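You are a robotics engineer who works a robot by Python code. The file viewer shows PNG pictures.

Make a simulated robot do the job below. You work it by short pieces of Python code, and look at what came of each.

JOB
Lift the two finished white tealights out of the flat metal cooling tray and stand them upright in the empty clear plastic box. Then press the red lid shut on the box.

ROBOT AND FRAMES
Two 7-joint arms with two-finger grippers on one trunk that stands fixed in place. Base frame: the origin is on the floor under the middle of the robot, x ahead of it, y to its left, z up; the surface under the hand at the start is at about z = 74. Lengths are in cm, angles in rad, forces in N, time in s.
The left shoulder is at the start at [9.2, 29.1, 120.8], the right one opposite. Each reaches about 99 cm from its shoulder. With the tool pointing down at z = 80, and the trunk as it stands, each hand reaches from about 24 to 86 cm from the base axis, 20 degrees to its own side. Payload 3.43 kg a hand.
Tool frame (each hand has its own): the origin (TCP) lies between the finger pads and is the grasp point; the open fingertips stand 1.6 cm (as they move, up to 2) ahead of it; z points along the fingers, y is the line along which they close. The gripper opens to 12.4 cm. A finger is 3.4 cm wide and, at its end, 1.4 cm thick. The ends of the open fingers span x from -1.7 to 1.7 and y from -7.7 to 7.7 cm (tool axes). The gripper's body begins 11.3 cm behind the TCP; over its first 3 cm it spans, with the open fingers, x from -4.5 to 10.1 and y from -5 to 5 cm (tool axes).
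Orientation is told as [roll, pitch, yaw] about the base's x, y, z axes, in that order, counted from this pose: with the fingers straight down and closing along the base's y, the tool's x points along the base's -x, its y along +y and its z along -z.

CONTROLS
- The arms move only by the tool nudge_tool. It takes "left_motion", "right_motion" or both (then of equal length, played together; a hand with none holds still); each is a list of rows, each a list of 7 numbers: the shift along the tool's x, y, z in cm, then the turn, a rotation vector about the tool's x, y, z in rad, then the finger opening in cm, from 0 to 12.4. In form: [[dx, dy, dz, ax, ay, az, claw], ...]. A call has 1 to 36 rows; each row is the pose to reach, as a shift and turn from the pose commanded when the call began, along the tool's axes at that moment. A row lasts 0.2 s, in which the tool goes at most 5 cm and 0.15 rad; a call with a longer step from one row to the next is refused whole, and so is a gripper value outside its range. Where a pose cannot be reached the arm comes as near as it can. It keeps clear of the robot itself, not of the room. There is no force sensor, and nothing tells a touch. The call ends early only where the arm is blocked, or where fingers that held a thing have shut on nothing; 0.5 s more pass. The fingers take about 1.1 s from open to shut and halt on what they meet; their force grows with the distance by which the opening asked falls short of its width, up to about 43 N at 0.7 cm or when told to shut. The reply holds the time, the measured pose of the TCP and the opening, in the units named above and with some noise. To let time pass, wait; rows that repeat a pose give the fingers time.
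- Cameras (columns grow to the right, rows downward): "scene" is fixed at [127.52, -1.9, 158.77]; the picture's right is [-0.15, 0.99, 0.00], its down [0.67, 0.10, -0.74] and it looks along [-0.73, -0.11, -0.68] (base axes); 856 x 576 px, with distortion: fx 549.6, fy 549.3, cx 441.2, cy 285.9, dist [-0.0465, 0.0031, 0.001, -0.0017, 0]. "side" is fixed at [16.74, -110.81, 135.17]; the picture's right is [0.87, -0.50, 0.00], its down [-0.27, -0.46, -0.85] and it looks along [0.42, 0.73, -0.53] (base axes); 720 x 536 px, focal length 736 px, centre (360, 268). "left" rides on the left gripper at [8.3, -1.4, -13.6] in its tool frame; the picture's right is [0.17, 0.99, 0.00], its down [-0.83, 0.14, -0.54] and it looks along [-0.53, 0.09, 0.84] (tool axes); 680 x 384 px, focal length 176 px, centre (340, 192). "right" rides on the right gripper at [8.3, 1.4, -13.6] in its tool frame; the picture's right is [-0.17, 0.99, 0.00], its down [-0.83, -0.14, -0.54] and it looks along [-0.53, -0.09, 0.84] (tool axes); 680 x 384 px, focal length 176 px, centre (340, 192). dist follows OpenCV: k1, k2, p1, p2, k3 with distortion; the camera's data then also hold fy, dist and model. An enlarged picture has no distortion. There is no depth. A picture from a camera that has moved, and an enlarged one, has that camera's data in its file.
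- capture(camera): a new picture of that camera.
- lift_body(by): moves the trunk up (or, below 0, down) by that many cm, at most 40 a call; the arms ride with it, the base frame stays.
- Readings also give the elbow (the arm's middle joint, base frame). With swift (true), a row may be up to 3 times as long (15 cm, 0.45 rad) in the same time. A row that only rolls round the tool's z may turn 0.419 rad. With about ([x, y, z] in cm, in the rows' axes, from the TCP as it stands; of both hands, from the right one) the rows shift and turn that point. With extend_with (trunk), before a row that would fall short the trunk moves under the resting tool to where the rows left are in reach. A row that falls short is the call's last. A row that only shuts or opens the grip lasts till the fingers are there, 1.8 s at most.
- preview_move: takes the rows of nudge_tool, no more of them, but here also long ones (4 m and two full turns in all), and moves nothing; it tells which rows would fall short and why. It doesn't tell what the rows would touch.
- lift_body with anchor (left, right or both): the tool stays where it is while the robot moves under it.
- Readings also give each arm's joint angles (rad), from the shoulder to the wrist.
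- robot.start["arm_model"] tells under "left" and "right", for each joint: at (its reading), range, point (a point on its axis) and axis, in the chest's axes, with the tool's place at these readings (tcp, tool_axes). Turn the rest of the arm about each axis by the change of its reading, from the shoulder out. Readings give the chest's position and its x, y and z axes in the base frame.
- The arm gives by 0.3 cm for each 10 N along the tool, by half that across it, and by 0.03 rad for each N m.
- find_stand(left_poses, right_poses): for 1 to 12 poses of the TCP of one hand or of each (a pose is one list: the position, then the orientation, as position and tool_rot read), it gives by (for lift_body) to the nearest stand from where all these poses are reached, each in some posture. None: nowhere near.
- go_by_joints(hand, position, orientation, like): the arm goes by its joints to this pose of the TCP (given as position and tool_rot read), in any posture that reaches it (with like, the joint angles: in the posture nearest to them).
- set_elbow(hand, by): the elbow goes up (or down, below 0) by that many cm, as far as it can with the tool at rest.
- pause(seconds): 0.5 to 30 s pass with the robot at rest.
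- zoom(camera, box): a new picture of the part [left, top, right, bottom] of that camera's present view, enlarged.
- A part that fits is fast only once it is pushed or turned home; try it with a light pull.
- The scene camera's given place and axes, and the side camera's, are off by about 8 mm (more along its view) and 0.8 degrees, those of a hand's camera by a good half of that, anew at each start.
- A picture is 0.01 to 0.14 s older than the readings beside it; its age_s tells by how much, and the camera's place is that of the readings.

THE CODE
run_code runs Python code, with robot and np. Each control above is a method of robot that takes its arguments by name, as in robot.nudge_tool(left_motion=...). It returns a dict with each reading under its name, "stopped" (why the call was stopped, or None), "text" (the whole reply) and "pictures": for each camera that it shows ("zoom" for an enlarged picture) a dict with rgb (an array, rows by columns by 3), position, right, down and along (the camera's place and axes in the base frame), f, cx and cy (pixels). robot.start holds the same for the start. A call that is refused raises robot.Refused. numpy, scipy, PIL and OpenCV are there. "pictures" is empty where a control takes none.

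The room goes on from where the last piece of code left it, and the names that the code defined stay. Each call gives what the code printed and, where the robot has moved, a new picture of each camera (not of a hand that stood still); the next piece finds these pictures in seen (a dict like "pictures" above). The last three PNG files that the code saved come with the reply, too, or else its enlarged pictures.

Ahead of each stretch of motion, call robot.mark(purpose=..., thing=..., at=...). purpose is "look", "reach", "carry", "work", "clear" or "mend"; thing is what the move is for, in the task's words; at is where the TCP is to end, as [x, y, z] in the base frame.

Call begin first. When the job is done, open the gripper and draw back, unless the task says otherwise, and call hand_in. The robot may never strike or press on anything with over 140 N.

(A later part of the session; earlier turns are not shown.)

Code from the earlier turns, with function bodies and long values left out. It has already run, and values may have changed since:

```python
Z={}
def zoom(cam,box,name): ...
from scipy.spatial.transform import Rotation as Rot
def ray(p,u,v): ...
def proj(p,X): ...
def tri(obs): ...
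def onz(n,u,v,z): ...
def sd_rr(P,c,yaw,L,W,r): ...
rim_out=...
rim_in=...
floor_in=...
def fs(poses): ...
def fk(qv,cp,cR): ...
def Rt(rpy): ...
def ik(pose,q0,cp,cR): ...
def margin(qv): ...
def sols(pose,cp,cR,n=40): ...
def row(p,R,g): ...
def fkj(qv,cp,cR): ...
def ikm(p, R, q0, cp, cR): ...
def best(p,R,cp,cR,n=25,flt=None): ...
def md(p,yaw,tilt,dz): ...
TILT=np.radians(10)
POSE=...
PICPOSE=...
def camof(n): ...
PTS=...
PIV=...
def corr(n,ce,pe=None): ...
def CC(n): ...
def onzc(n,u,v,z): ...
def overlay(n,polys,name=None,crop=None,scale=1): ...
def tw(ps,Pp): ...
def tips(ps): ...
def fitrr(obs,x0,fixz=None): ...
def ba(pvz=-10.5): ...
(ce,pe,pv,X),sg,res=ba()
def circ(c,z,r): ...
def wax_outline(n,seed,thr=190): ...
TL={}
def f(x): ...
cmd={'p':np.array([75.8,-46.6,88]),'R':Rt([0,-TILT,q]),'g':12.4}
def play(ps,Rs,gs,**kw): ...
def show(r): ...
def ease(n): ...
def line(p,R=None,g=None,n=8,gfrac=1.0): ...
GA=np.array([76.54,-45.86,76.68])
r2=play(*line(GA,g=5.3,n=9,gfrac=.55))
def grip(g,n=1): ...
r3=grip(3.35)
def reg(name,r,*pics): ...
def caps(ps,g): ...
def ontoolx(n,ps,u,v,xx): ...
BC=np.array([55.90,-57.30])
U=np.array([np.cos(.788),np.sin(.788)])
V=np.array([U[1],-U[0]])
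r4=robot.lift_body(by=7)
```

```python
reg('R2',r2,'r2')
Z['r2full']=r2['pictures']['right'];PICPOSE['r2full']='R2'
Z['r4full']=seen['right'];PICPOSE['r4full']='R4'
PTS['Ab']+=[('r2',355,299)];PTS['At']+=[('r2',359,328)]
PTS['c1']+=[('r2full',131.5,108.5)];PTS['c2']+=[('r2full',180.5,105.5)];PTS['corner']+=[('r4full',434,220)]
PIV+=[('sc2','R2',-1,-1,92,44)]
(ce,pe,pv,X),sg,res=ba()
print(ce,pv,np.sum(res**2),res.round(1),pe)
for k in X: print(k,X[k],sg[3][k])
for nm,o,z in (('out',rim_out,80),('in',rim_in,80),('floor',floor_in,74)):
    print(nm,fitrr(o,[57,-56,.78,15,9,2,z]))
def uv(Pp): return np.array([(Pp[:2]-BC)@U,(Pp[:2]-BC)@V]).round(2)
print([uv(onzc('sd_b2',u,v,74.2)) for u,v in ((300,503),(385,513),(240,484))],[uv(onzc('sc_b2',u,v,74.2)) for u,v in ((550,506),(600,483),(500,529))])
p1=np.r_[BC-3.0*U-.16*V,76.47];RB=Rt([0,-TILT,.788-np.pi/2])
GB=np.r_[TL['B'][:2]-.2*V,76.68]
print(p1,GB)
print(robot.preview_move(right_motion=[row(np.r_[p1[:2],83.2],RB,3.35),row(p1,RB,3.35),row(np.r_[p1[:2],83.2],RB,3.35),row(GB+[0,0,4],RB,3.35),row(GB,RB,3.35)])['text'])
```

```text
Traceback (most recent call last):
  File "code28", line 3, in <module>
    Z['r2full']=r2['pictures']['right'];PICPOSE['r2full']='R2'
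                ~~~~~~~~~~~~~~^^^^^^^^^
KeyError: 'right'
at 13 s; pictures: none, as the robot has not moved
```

```python
Z['r2full']=dict(Z['r2'],f=176.1,cx=340.,cy=192.);PICPOSE['r2full']='R2'
Z['r4full']=dict(Z['r4'],f=176.1,cx=340.,cy=192.);PICPOSE['r4full']='R4'
PTS['Ab']+=[('r2',355,299)];PTS['At']+=[('r2',359,328)]
PTS['c1']+=[('r2full',131.5,108.5)];PTS['c2']+=[('r2full',180.5,105.5)];PTS['corner']+=[('r4full',434,220)]
PIV+=[('sc2','R2',-1,-1,92,44)]
(ce,pe,pv,X),sg,res=ba()
print(ce,pv,np.sum(res**2),res.round(1),pe)
for k in X: print(k,X[k],sg[3][k])
for nm,o,z in (('out',rim_out,80),('in',rim_in,80),('floor',floor_in,74)):
    print(nm,fitrr(o,[57,-56,.78,15,9,2,z]))
def uv(Pp): return np.array([(Pp[:2]-BC)@U,(Pp[:2]-BC)@V]).round(2)
print([uv(onzc('sd_b2',u,v,74.2)) for u,v in ((300,503),(385,513),(240,484))],[uv(onzc('sc_b2',u,v,74.2)) for u,v in ((550,506),(600,483),(500,529))])
p1=np.r_[BC-3.0*U-.16*V,76.47];RB=Rt([0,-TILT,.788-np.pi/2])
GB=np.r_[TL['B'][:2]-.2*V,76.68]
print(p1,GB)
print(robot.preview_move(right_motion=[row(np.r_[p1[:2],83.2],RB,3.35),row(p1,RB,3.35),row(np.r_[p1[:2],83.2],RB,3.35),row(GB+[0,0,4],RB,3.35),row(GB,RB,3.35)])['text'])
```

```text
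{'scene': array([-0.572, -0.255,  0.792, -0.006,  0.009,  0.006]), 'side': array([-0.005, -0.354, -0.295, -0.001,  0.001, -0.007]), 'right': array([-0.343,  0.433, -0.603,  0.   ,  0.007, -0.004]), 'left': array([-0.041,  0.305, -0.606, -0.002,  0.002,  0.005])} [  1.461   3.786 -10.497] 45.416747656193905 [-0.  -0.6 -0.1 -0.5 -0.9 -0.2 -0.1  1.2  0.6 -0.5 -0.4 -0.8  0.1  0.1  0.4 -0.   0.8 -0.6  0.1  0.7 -0.1  0.1 -0.2  0.5 -0.6  0.3 -0.2  0.1 -0.3  0.1  0.
 -0.  -0.3 -0.   0.2  0.2  0.8  0.2  0.1  0.3 -0.4  0.1  0.5  0.  -0.9  0.5 -0.9 -0.8 -0.  -0.  -0.1  0.  -0.2  0.4  0.1  0.3 -0.  -0.4 -0.   0.   0.3 -0.1
 -0.3 -0.4  2.  -1.2 -0.3 -0.2  0.3 -0.1 -0.   0.1 -0.6  0.4 -0.3  0.5  0.2 -0.4 -0.4  0.7  0.1 -0.1 -0.   0.1 -0.1 -0.   0.2 -0.3 -0.2 -0.7  0.6  0.2 -0.
 -0.2 -0.   0.3  0.  -0.2  0.   0.3 -0.3 -0.   0.2 -0.7 -0.   0.1 -0.5 -1.  -0.4  0.8 -0.6  0.9  0.6 -0.  -0.6 -0.3 -0.1  0.1 -0.7 -1.   1.3 -1.1  0.   1.3
 -0.7 -0.1  0.9 -1.1 -0.4  0.3  1.  -0.3  0.7  0.5  0.2  0.   0.4 -0.  -0.2 -0.1  0.3 -0.  -0.2  1.   1.3  0.9  0.5 -0.2  0.8 -0.   0.  -0.  -0.   0.  -0.
  0.1 -0.2 -0.2 -0.3 -0.  -0.1 -0.8 -1.5 -1.2 -0.3  0.  -0.2] {'R0': array([-0.016,  0.042,  0.032,  0.   ,  0.   ,  0.001]), 'L0': array([-0.001, -0.014, -0.003,  0.001, -0.   , -0.   ]), 'R1': array([ 0.062,  0.078,  0.054,  0.001, -0.   ,  0.002]), 'R3': array([-0.,  0., -0., -0.,  0., -0.]), 'R4': array([ 0.006, -0.012, -0.015, -0.001, -0.   , -0.   ]), 'R2': array([-0.048, -0.089, -0.072, -0.001,  0.   , -0.   ])}
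Ab [ 76.735 -45.636  75.745] [0.06  0.049 0.081]
At [ 76.723 -45.591  76.659] [0.059 0.049 0.08 ]
Bb [ 80.142 -42.249  75.765] [0.062 0.051 0.081]
Bt [ 80.134 -42.204  76.711] [0.06  0.051 0.08 ]
corner [ 79.509 -20.12   74.109] [0.068 0.059 0.091]
c1 [ 81.087 -62.757  74.16 ] [0.076 0.072 0.091]
c2 [ 78.731 -59.783  74.161] [0.072 0.067 0.09 ]
c3 [ 76.219 -66.853  74.156] [0.077 0.08  0.093]
out (array([ 55.975, -57.212,   0.789,  16.474,   9.027,   2.547,  79.857]), np.float64(0.086))
in (array([ 55.934, -57.227,   0.792,  14.797,   7.978,   2.066,  79.829]), np.float64(0.087))
floor (array([ 55.953, -57.225,   0.788,  13.323,   6.342,   1.658,  74.231]), np.float64(0.069))
[array([-7.16, -0.29]), array([-6.89,  2.16]), array([-6.89, -2.13])] [array([7.18, 0.03]), array([ 7.22, -1.53]), array([7.15, 1.57])]
[ 53.671 -59.314  76.47 ] [ 79.94  -42.189  76.68 ]
right hand would fall short: row 5 (row 5: the arm is stretched; short by 0.6 cm and 0.0 rad; the last pose is in reach with the trunk moved by -15.0 cm; with extend_with the robot looks for a place from which the rows are in reach)
at 13 s; pictures: scene, side
```

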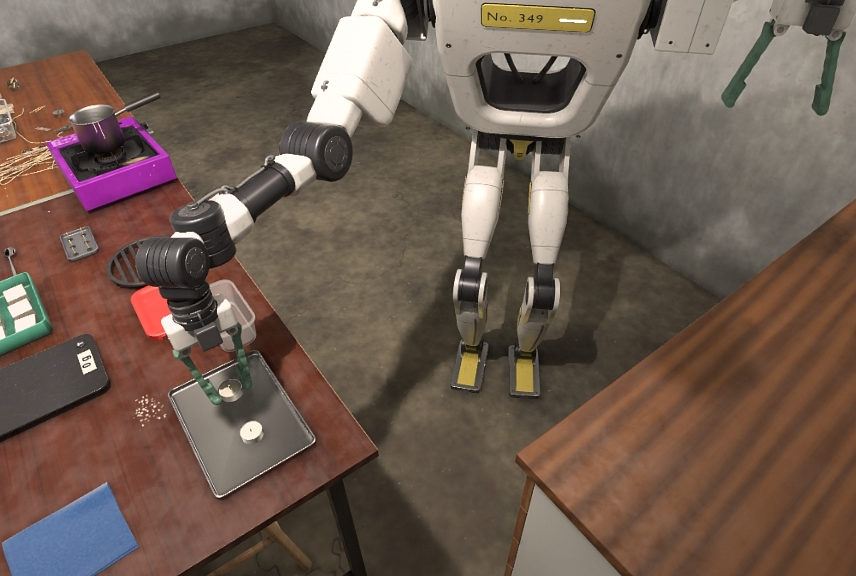

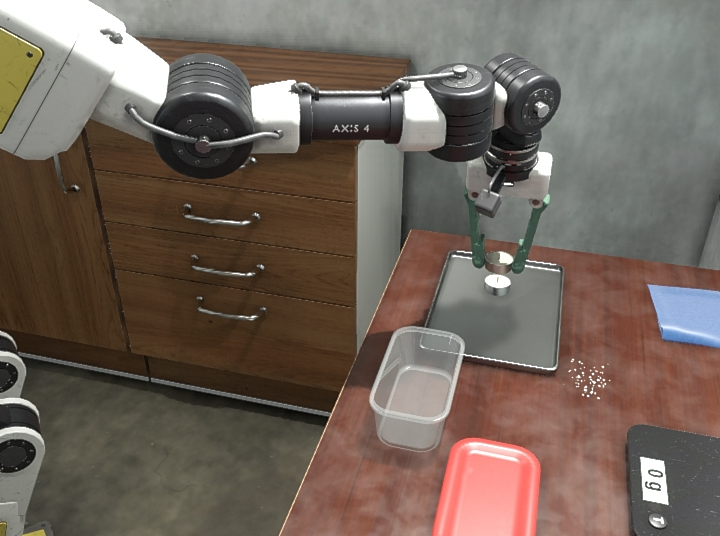

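```python
BC=np.array([55.93,-57.26]);p1=np.r_[BC-3.0*U-.16*V,76.47]
cmd['p']=np.array([76.52,-45.89,83.6])
ps,Rs,gs=line(np.r_[p1[:2],83.5],RB,n=17)
for i,dz in zip((-4,-3,-2,-1),(.1,.35,.7,.9)): ps[i]=ps[i]-[0,0,dz]
r5=play(ps,Rs,gs)
zoom('side',[340,300,490,460],'sd5');zoom('scene',[160,255,290,360],'sc5');zoom('right',[240,90,480,226],'r5')
reg('R5',r5,'r5')
```

```text
stopped None t 17.0
pos [53.83, -59.44, 82.66] cmd [ 53.701 -59.274  82.6  ] rot [-0.001, -0.175, -0.785] gap 3.71
q [0.803, 0.274, 0.422, 1.658, 0.19, -1.885, 0.131] chest [6.27, -0.02, 128.49]
sd5 (536, 720, 3) {'position': array([  16.74, -110.81,  135.17]), 'right': array([ 0.866, -0.501,  0.   ]), 'down': array([-0.267, -0.461, -0.846]), 'along': array([ 0.424,  0.732, -0.533]), 'f': 2466.7, 'cx': 175.8, 'cy': -107.2, 'age_s': 0.128}
sc5 (575, 856, 3) {'position': array([127.52,  -1.9 , 158.77]), 'right': array([-0.152,  0.988,  0.   ]), 'down': array([ 0.669,  0.103, -0.736]), 'along': array([-0.727, -0.112, -0.677]), 'f': 2976.6, 'cx': 1607.5, 'cy': 169.9, 'age_s': 0.106}
r5 (384, 680, 3) {'position': array([ 47.37, -50.85,  94.53]), 'right': array([0.813, 0.582, 0.024]), 'down': array([ 0.416, -0.608,  0.677]), 'along': array([ 0.409, -0.54 , -0.736]), 'f': 497.1, 'cx': 283.5, 'cy': 288.0, 'age_s': 0.123}
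at 17 s; pictures: scene, right, side, sd5.png, sc5.png, r5.png
```

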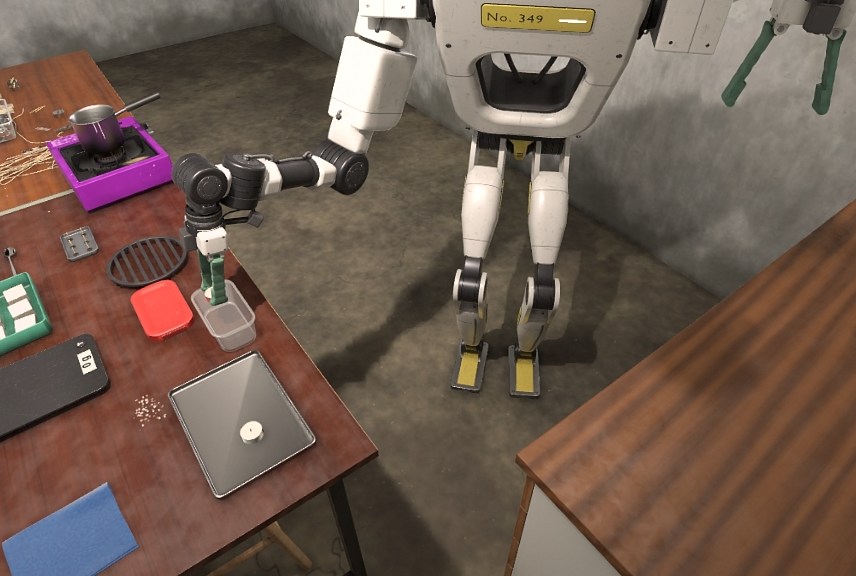

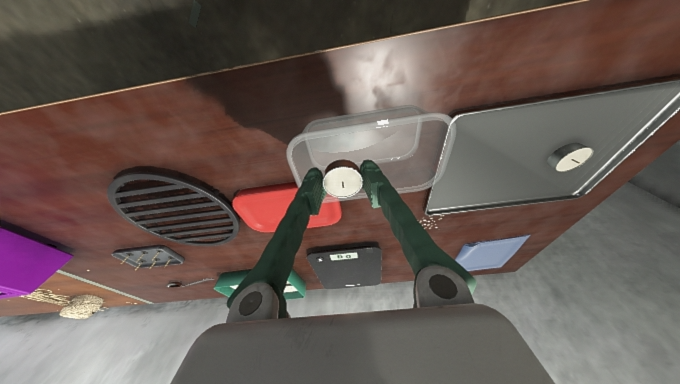

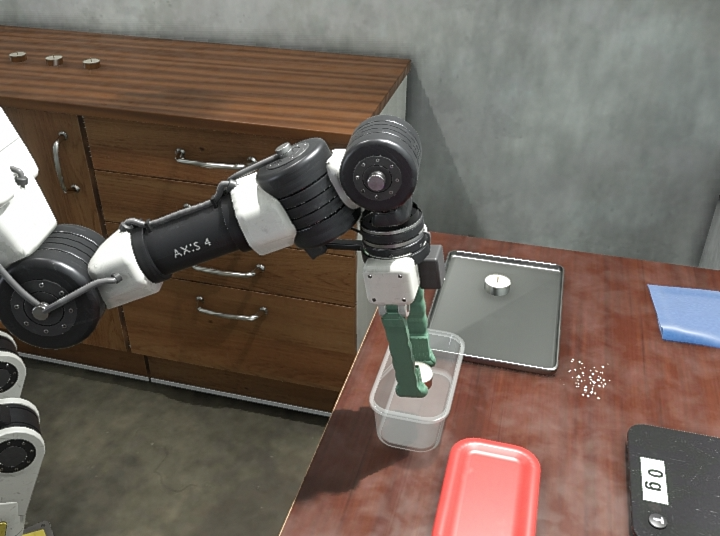

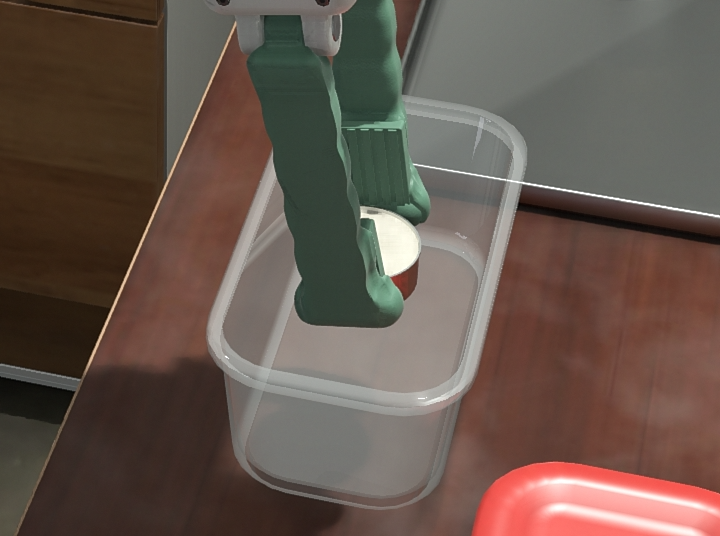

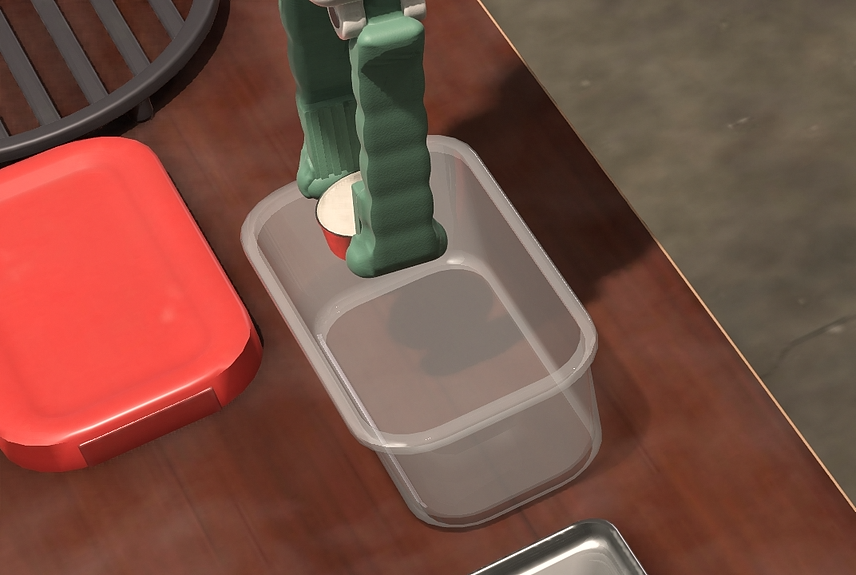

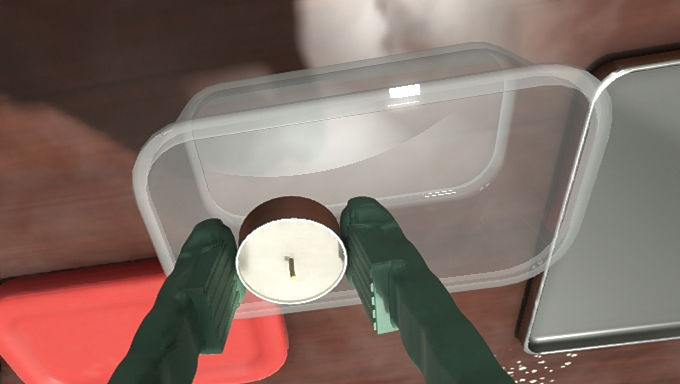

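```python
def rr(c,yaw,L,W,r,z):
    out=[]
    for k,(sx,sy) in enumerate(((1,1),(-1,1),(-1,-1),(1,-1))):
        a=np.linspace(k*np.pi/2,(k+1)*np.pi/2,10);out.append(np.c_[sx*(L/2-r)+r*np.cos(a),sy*(W/2-r)+r*np.sin(a)])
    o=np.vstack(out+[out[0][:1]]);Rz=np.array([[np.cos(yaw),-np.sin(yaw)],[np.sin(yaw),np.cos(yaw)]])
    return np.c_[o@Rz.T+c[:2],np.full(len(o),z)]
print('outer',[uv(onzc('r5',u,v,79.85)) for u,v in ((136,195),(160,262),(610,125),(585,212),(350,92),(480,282))])
print('inner',[uv(onzc('r5',u,v,79.85)) for u,v in ((151,195),(172,252),(593,125),(570,205),(350,113),(480,268))])
print('floor',[uv(onzc('r5',u,v,74.25)) for u,v in ((200,165),(209,200),(502,110),(496,160),(440,188))],[uv(onzc('r5',u,v,74.7)) for u,v in ((189,165),(199,200),(514,110),(507,160))])
print('tcp',uv(POSE['R5'][0]))
for n in ('sd5','sc5','r5'): overlay(n,caps('R5',3.71)+[(rr(BC,.788,16.2,9.0,2.55,79.85),(255,255,0))])
```

```text
outer [array([-8.11, -2.05]), array([-8.27,  1.07]), array([ 8.11, -1.9 ]), array([8.16, 1.59]), array([-0.31, -4.43]), array([4.59, 4.54])]
inner [array([-7.59, -1.95]), array([-7.65,  0.67]), array([ 7.55, -1.99]), array([7.51, 1.16]), array([-0.36, -3.76]), array([4.51, 3.74])]
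floor [array([-6.91,  0.08]), array([-6.98,  2.  ]), array([ 6.78, -0.23]), array([6.83, 2.22]), array([4.29, 3.31])] [array([-7.29, -0.24]), array([-7.35,  1.65]), array([ 7.1 , -0.37]), array([7.15, 2.03])]
tcp [-3.03  0.05]
at 17 s; pictures: ov_sd5.png, ov_sc5.png, ov_r5.png
```

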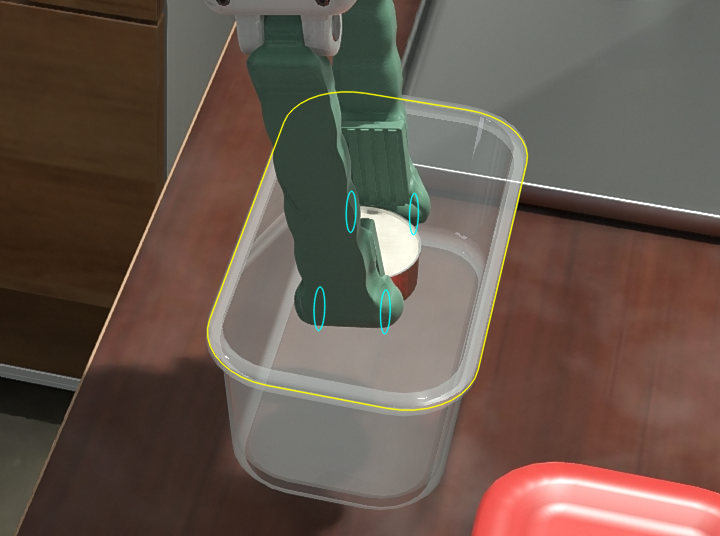

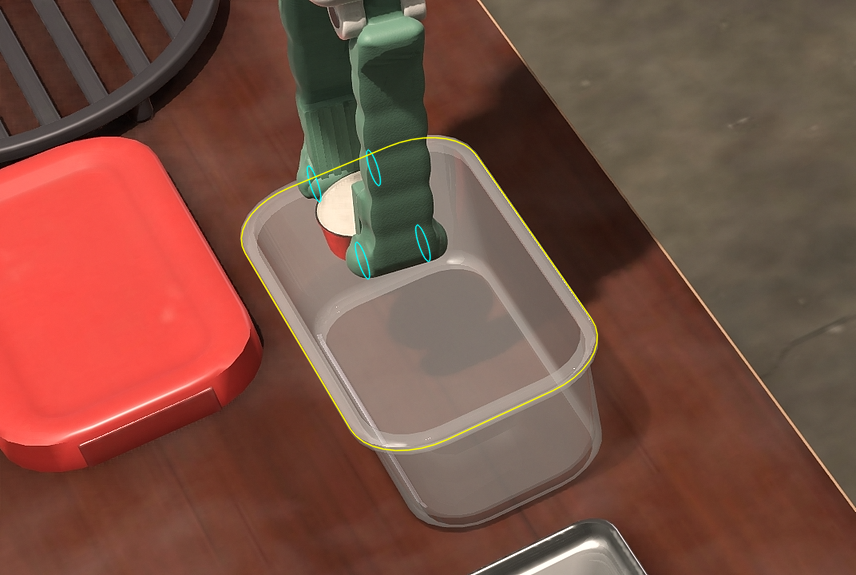

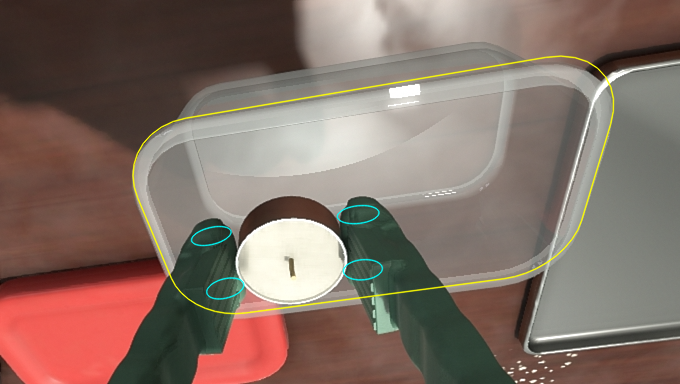

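```python
cmd['p']=np.array([53.81,-59.42,82.66])
p1=np.r_[BC-3.03*U-.16*V,76.42]
r6=play(*line(p1,n=8))
zoom('side',[360,360,470,460],'sd6');zoom('scene',[180,275,280,357],'sc6');zoom('right',[260,125,440,227],'r6')
reg('R6',r6,'r6')
```

```text
stopped None t 18.9
pos [53.68, -59.15, 76.71] cmd [ 53.68  -59.295  76.42 ] rot [-0.002, -0.176, -0.784] gap 3.71
q [0.766, 0.227, 0.443, 1.559, 0.194, -1.728, 0.113] chest [6.23, 0.03, 128.5]
sd6 (536, 720, 3) {'position': array([  16.74, -110.81,  135.17]), 'right': array([ 0.866, -0.501,  0.   ]), 'down': array([-0.267, -0.461, -0.846]), 'along': array([ 0.424,  0.732, -0.533]), 'f': 3946.7, 'cx': 65.2, 'cy': -493.1, 'age_s': 0.117}
sc6 (575, 856, 3) {'position': array([127.52,  -1.9 , 158.77]), 'right': array([-0.152,  0.988,  0.   ]), 'down': array([ 0.669,  0.103, -0.736]), 'along': array([-0.727, -0.112, -0.677]), 'f': 3814.8, 'cx': 1903.3, 'cy': 77.3, 'age_s': 0.096}
r6 (384, 680, 3) {'position': array([ 47.11, -50.68,  88.49]), 'right': array([0.812, 0.583, 0.027]), 'down': array([ 0.414, -0.609,  0.677]), 'along': array([ 0.411, -0.538, -0.736]), 'f': 662.8, 'cx': 302.4, 'cy': 252.2, 'age_s': 0.112}
at 19 s; pictures: scene, right, side, sd6.png, sc6.png, r6.png
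```

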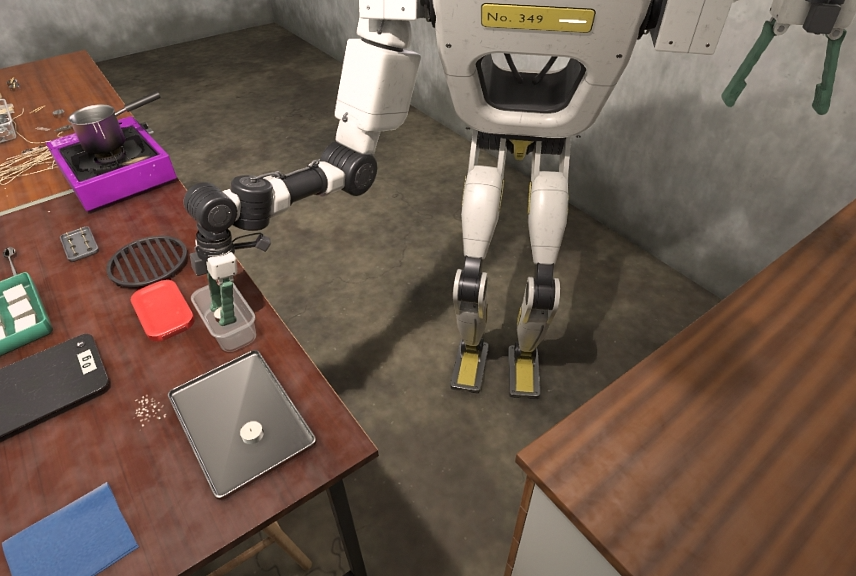

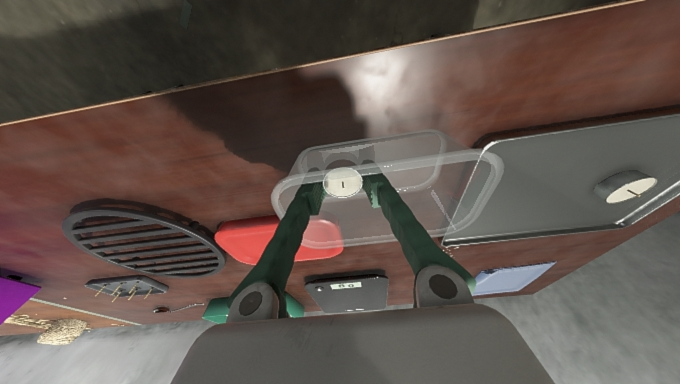

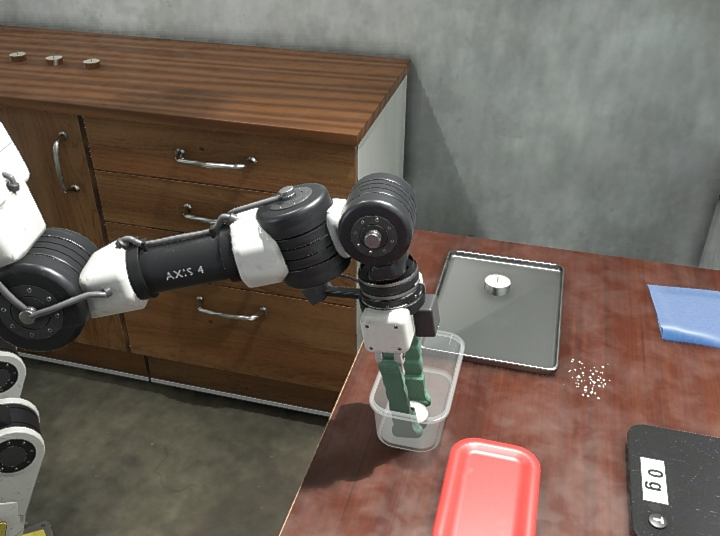

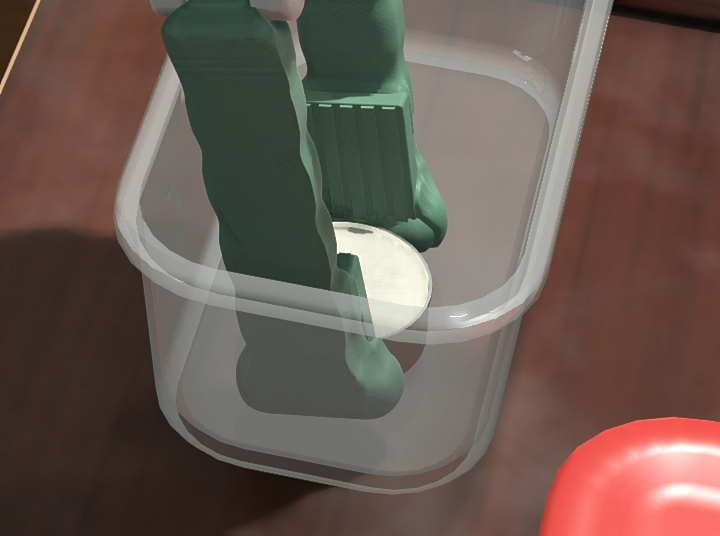

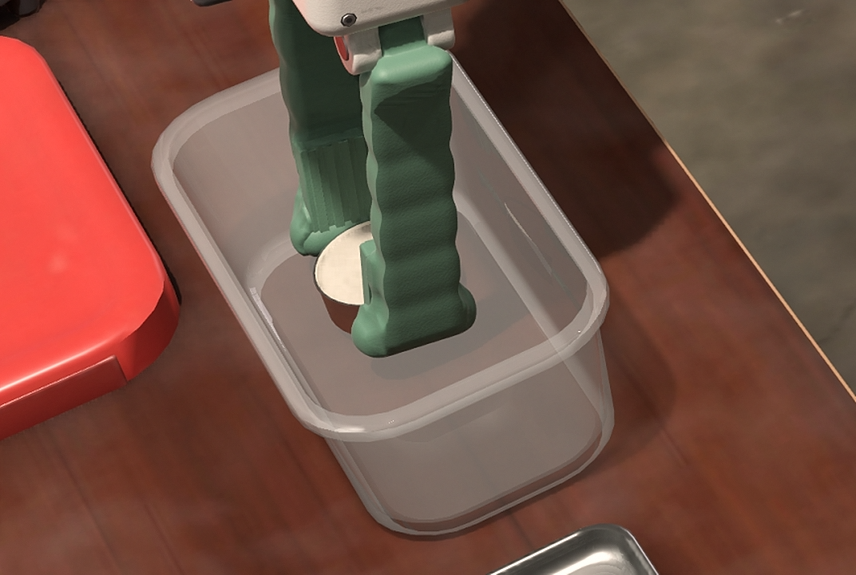

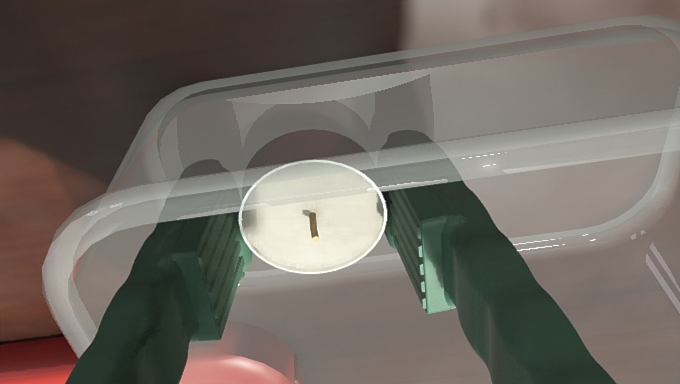

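```python
cp2=np.array(r6['chest position']);cR2=Rot.from_matrix(np.array(r6['chest axes']).T).as_matrix()
Bc=np.array([80.10,-42.30])
for yaw,tilt in ((-45,12),(-45,14),(-25,10),(-12,10),(-25,12),(-12,12),(-20,13)):
    f_=np.array([np.cos(np.radians(yaw)),np.sin(np.radians(yaw))]);R_=Rt([0,-np.radians(tilt),np.radians(yaw)]);g=np.r_[Bc-1.28*np.sin(np.radians(tilt))*f_,76.68]
    qq,m,e=ikm(g,R_,np.array([1.5,.15,.2,.5,0,-1.3,.2]),cp2,cR2)
    print(yaw,tilt,qq.round(2),round(e,4),robot.preview_move(right_motion=[row(np.r_[p1[:2],83.2],RB,4.3),row(g+[0,0,5],R_,5),row(g,R_,5),row(g-[0,0,1],R_,5),row(g-[0,0,2],R_,5),row(g-[0,0,3],R_,5)])['text'][:110])
overlay('sd6',caps('R6',3.71)+[(rr(BC,.788,16.2,9.0,2.55,79.85),(255,255,0))])
```

```text
-45 12 [ 1.54  0.14 -0.07  0.34  0.   -1.21  0.71] 0.0 right hand would fall short: row 5, 6 (row 5: the arm is stretched; short by 0.7 cm and 0.0 rad; the last pose
-45 14 [ 1.47  0.14 -0.1   0.47  0.01 -1.25  0.73] 0.0 every row is in reach
-25 10 [ 1.53  0.15  0.03  0.35  0.   -1.22  0.29] 0.0 right hand would fall short: row 5, 6 (row 5: the arm is stretched; short by 0.4 cm and 0.0 rad; the last pose
-12 10 [ 1.51  0.15  0.09  0.39  0.   -1.23  0.03] 0.0 right hand would fall short: row 6 (row 6: the arm is stretched; short by 0.9 cm and 0.0 rad; the last pose is
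-25 12 [ 1.45  0.15  0.03  0.51  0.   -1.26  0.3 ] 0.0 every row is in reach
-12 12 [ 1.43  0.15  0.1   0.53  0.   -1.26  0.03] 0.0 every row is in reach
-20 13 [ 1.41  0.15  0.06  0.58  0.   -1.27  0.2 ] 0.0 every row is in reach
at 19 s; pictures: scene, side, ov_sd6.png
```

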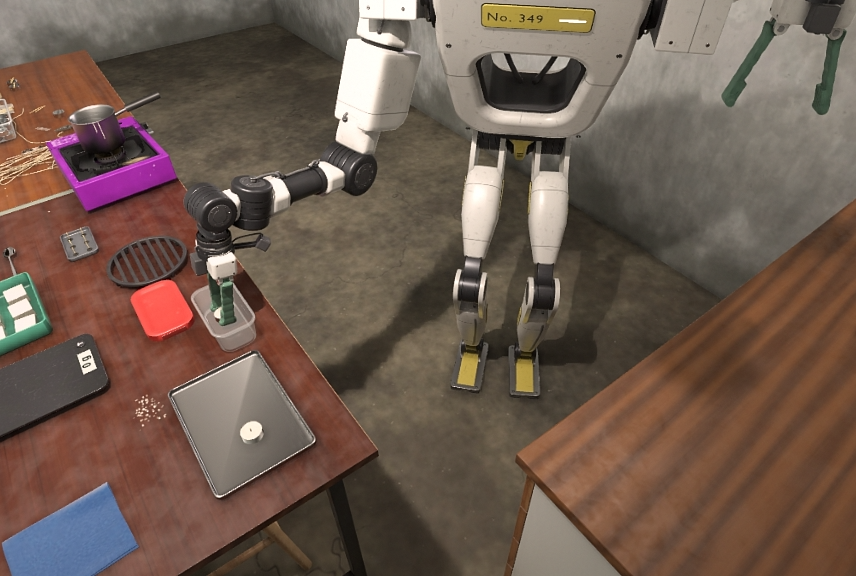

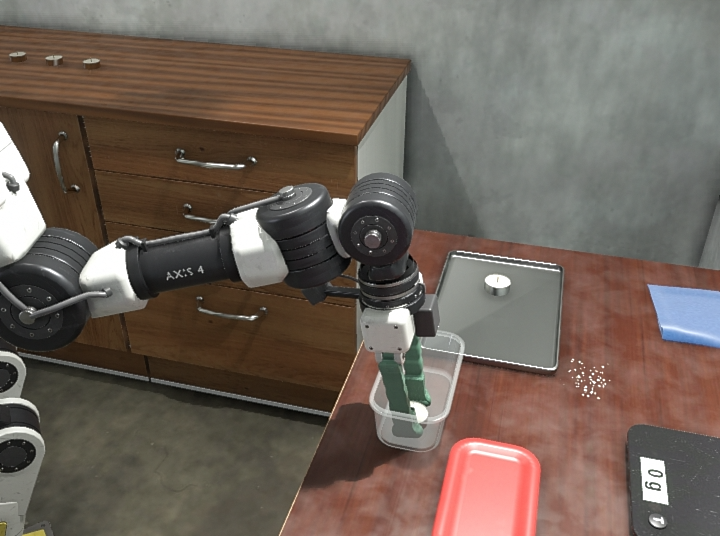

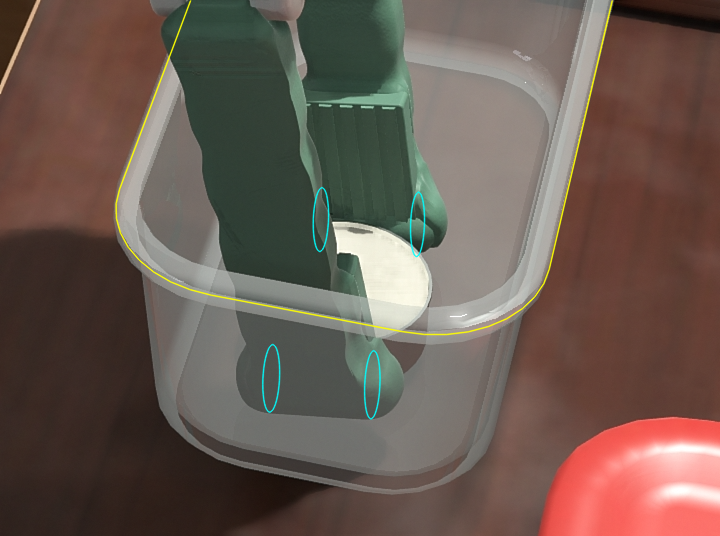

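```python
robot.mark(purpose='clear',thing='first white tealight',at=[float(p1[0]),float(p1[1]),83.0])
p0=cmd['p'].copy()
ps=[p0+[0,0,.05],p0+[0,0,.1],p0+[0,0,.15],p0+[0,0,.2]]+[p0+[0,0,.2+(83.0-p0[2]-.2)*a] for a in ease(6)]
r7=play(ps,[RB]*len(ps),[4.3]*len(ps))
zoom('side',[360,360,470,460],'sd7');zoom('scene',[180,275,280,357],'sc7');zoom('right',[260,90,440,192],'r7');reg('R7',r7,'r7')
```

```text
stopped None t 21.5
pos [53.47, -59.06, 83.0] cmd [ 53.68  -59.295  83.   ] rot [-0.002, -0.177, -0.784] gap 4.32
q [0.799, 0.274, 0.422, 1.676, 0.192, -1.897, 0.131] chest [6.28, -0.01, 128.49]
sd7 (536, 720, 3) {'position': array([  16.74, -110.81,  135.17]), 'right': array([ 0.866, -0.501,  0.   ]), 'down': array([-0.267, -0.461, -0.846]), 'along': array([ 0.424,  0.732, -0.533]), 'f': 3946.7, 'cx': 65.2, 'cy': -493.1, 'age_s': 0.109}
sc7 (575, 856, 3) {'position': array([127.52,  -1.9 , 158.77]), 'right': array([-0.152,  0.988,  0.   ]), 'down': array([ 0.669,  0.103, -0.736]), 'along': array([-0.727, -0.112, -0.677]), 'f': 3814.8, 'cx': 1903.3, 'cy': 77.3, 'age_s': 0.121}
r7 (384, 680, 3) {'position': array([ 47.06, -50.58,  94.9 ]), 'right': array([0.811, 0.584, 0.027]), 'down': array([ 0.415, -0.607,  0.677]), 'along': array([ 0.412, -0.538, -0.735]), 'f': 662.8, 'cx': 302.4, 'cy': 384.0, 'age_s': 0.104}
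at 22 s; pictures: scene, right, side, sd7.png, sc7.png, r7.png
```

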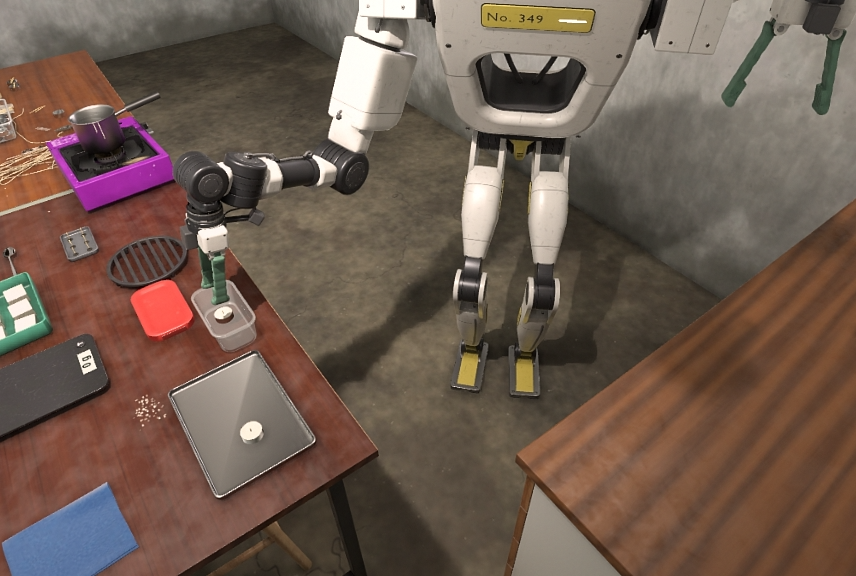

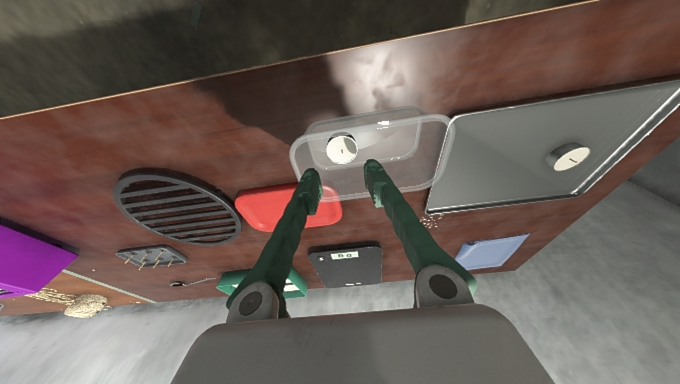

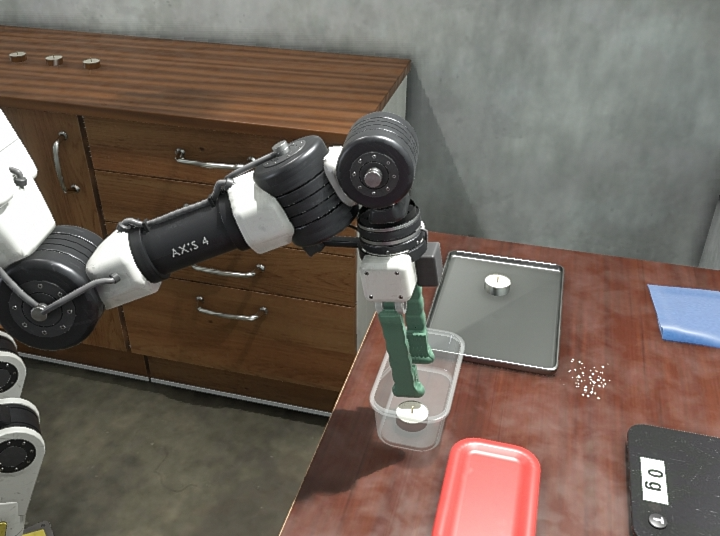

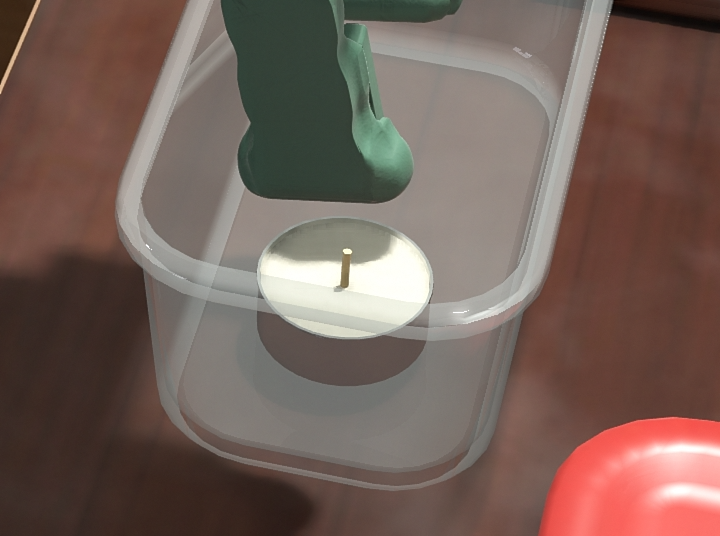

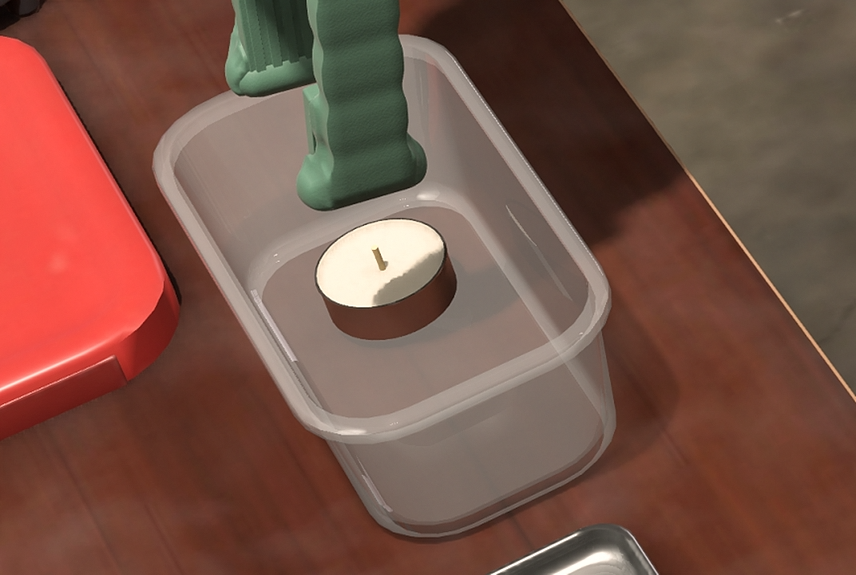

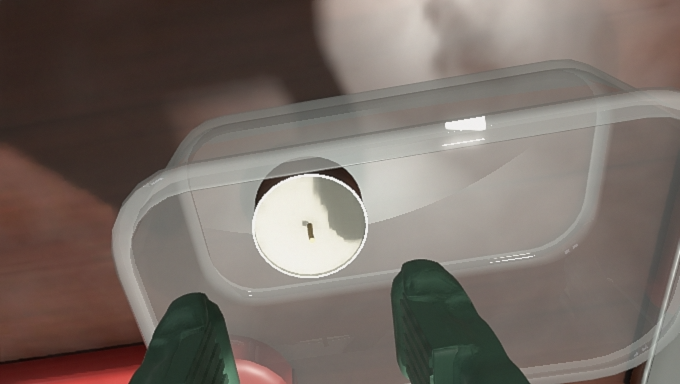

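```python
def tric(obs):
    A=np.zeros((3,3));b=np.zeros(3)
    for n,u,v in obs:
        o,d=ray(CC(n),u,v);M=np.eye(3)-np.outer(d,d);A+=M;b+=M@o
    return np.linalg.solve(A,b)
A1=tric([('sd7',345,287),('sc7',383,268),('r7',310,224)]);print(A1,uv(A1))
cmd['p']=np.array([53.58,-59.13,83.03])
from math import comb
def bez(ctrl,s):
    c=np.array(ctrl,float);n=len(c)-1
    return [sum(comb(n,i)*t**i*(1-t)**(n-i)*c[i] for i in range(n+1)) for t in s]
def arc(ctrl,R,g,n,rf=(0,.8),gf=(0,.6)):
    t=np.arange(1,n+1)/n;s=0.5*t+0.5*ease(n)
    ps=bez([cmd['p']]+list(ctrl),s);rv=Rot.from_matrix(R@cmd['R'].T).as_rotvec()
    a=np.clip((t-rf[0])/(rf[1]-rf[0]),0,1);a=.5*a+.5*a*a*(3-2*a);b=np.clip((t-gf[0])/(gf[1]-gf[0]),0,1)
    return ps,[Rot.from_rotvec(rv*k).as_matrix()@cmd['R'] for k in a],[cmd['g']+(g-cmd['g'])*k for k in b]
T2=np.radians(11.5);Y2=np.radians(-20);F2=np.array([np.cos(Y2),np.sin(Y2)]);R2=Rt([0,-T2,Y2])
GB=np.r_[Bc-.22*F2,76.70]
ps,Rs,gs=arc([np.r_[cmd['p'][:2]+8*U,83.6],np.r_[GB[:2]-4*U,84.5],np.r_[GB[:2],82],GB+[0,0,1.5],GB],R2,5.8,15,gf=(.2,.6))
print(np.array(ps).round(1),np.linalg.norm(np.diff(np.vstack([cmd['p'],ps]),axis=0),axis=1).max())
robot.mark(purpose='reach',thing='second white tealight',at=GB.tolist())
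r8=play(ps,Rs,gs)
zoom('side',[440,240,550,322],'sd8');zoom('scene',[205,390,300,465],'sc8');zoom('right',[280,145,400,213],'r8');reg('R8',r8,'r8')
```

```text
[ 53.925 -59.161  75.711] [-2.76 -0.08]
[[ 54.9 -58.   83.1]
 [ 57.  -56.4  83.3]
 [ 59.8 -54.5  83.4]
 [ 63.3 -52.3  83.5]
 [ 67.  -50.1  83.4]
 [ 70.5 -48.   83.1]
 [ 73.6 -46.2  82.6]
 [ 76.1 -44.7  81.9]
 [ 77.8 -43.6  81. ]
 [ 78.9 -42.9  80.1]
 [ 79.5 -42.5  79.1]
 [ 79.8 -42.3  78.2]
 [ 79.9 -42.2  77.5]
 [ 79.9 -42.2  77. ]
 [ 79.9 -42.2  76.7]] 4.306437213628587
stopped None t 24.8
pos [79.95, -42.12, 76.81] cmd [ 79.893 -42.225  76.7  ] rot [0.001, -0.201, -0.349] gap 5.81
q [1.457, 0.141, 0.068, 0.49, 0.035, -1.253, 0.164] chest [6.28, -0.01, 128.49]
sd8 (536, 720, 3) {'position': array([  16.74, -110.81,  135.17]), 'right': array([ 0.866, -0.501,  0.   ]), 'down': array([-0.267, -0.461, -0.846]), 'along': array([ 0.424,  0.732, -0.533]), 'f': 4813.0, 'cx': -522.4, 'cy': 183.0, 'age_s': 0.102}
sc8 (575, 856, 3) {'position': array([127.52,  -1.9 , 158.77]), 'right': array([-0.152,  0.988,  0.   ]), 'down': array([ 0.669,  0.103, -0.736]), 'along': array([-0.727, -0.112, -0.677]), 'f': 4122.0, 'cx': 1853.6, 'cy': -783.4, 'age_s': 0.114}
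r8 (384, 680, 3) {'position': array([ 70.2 , -37.29,  88.33]), 'right': array([0.489, 0.871, 0.034]), 'down': array([ 0.616, -0.374,  0.693]), 'along': array([ 0.617, -0.318, -0.72 ]), 'f': 994.3, 'cx': 340.0, 'cy': 265.4, 'age_s': 0.097}
at 25 s; pictures: scene, right, side, sd8.png, sc8.png, r8.png
```

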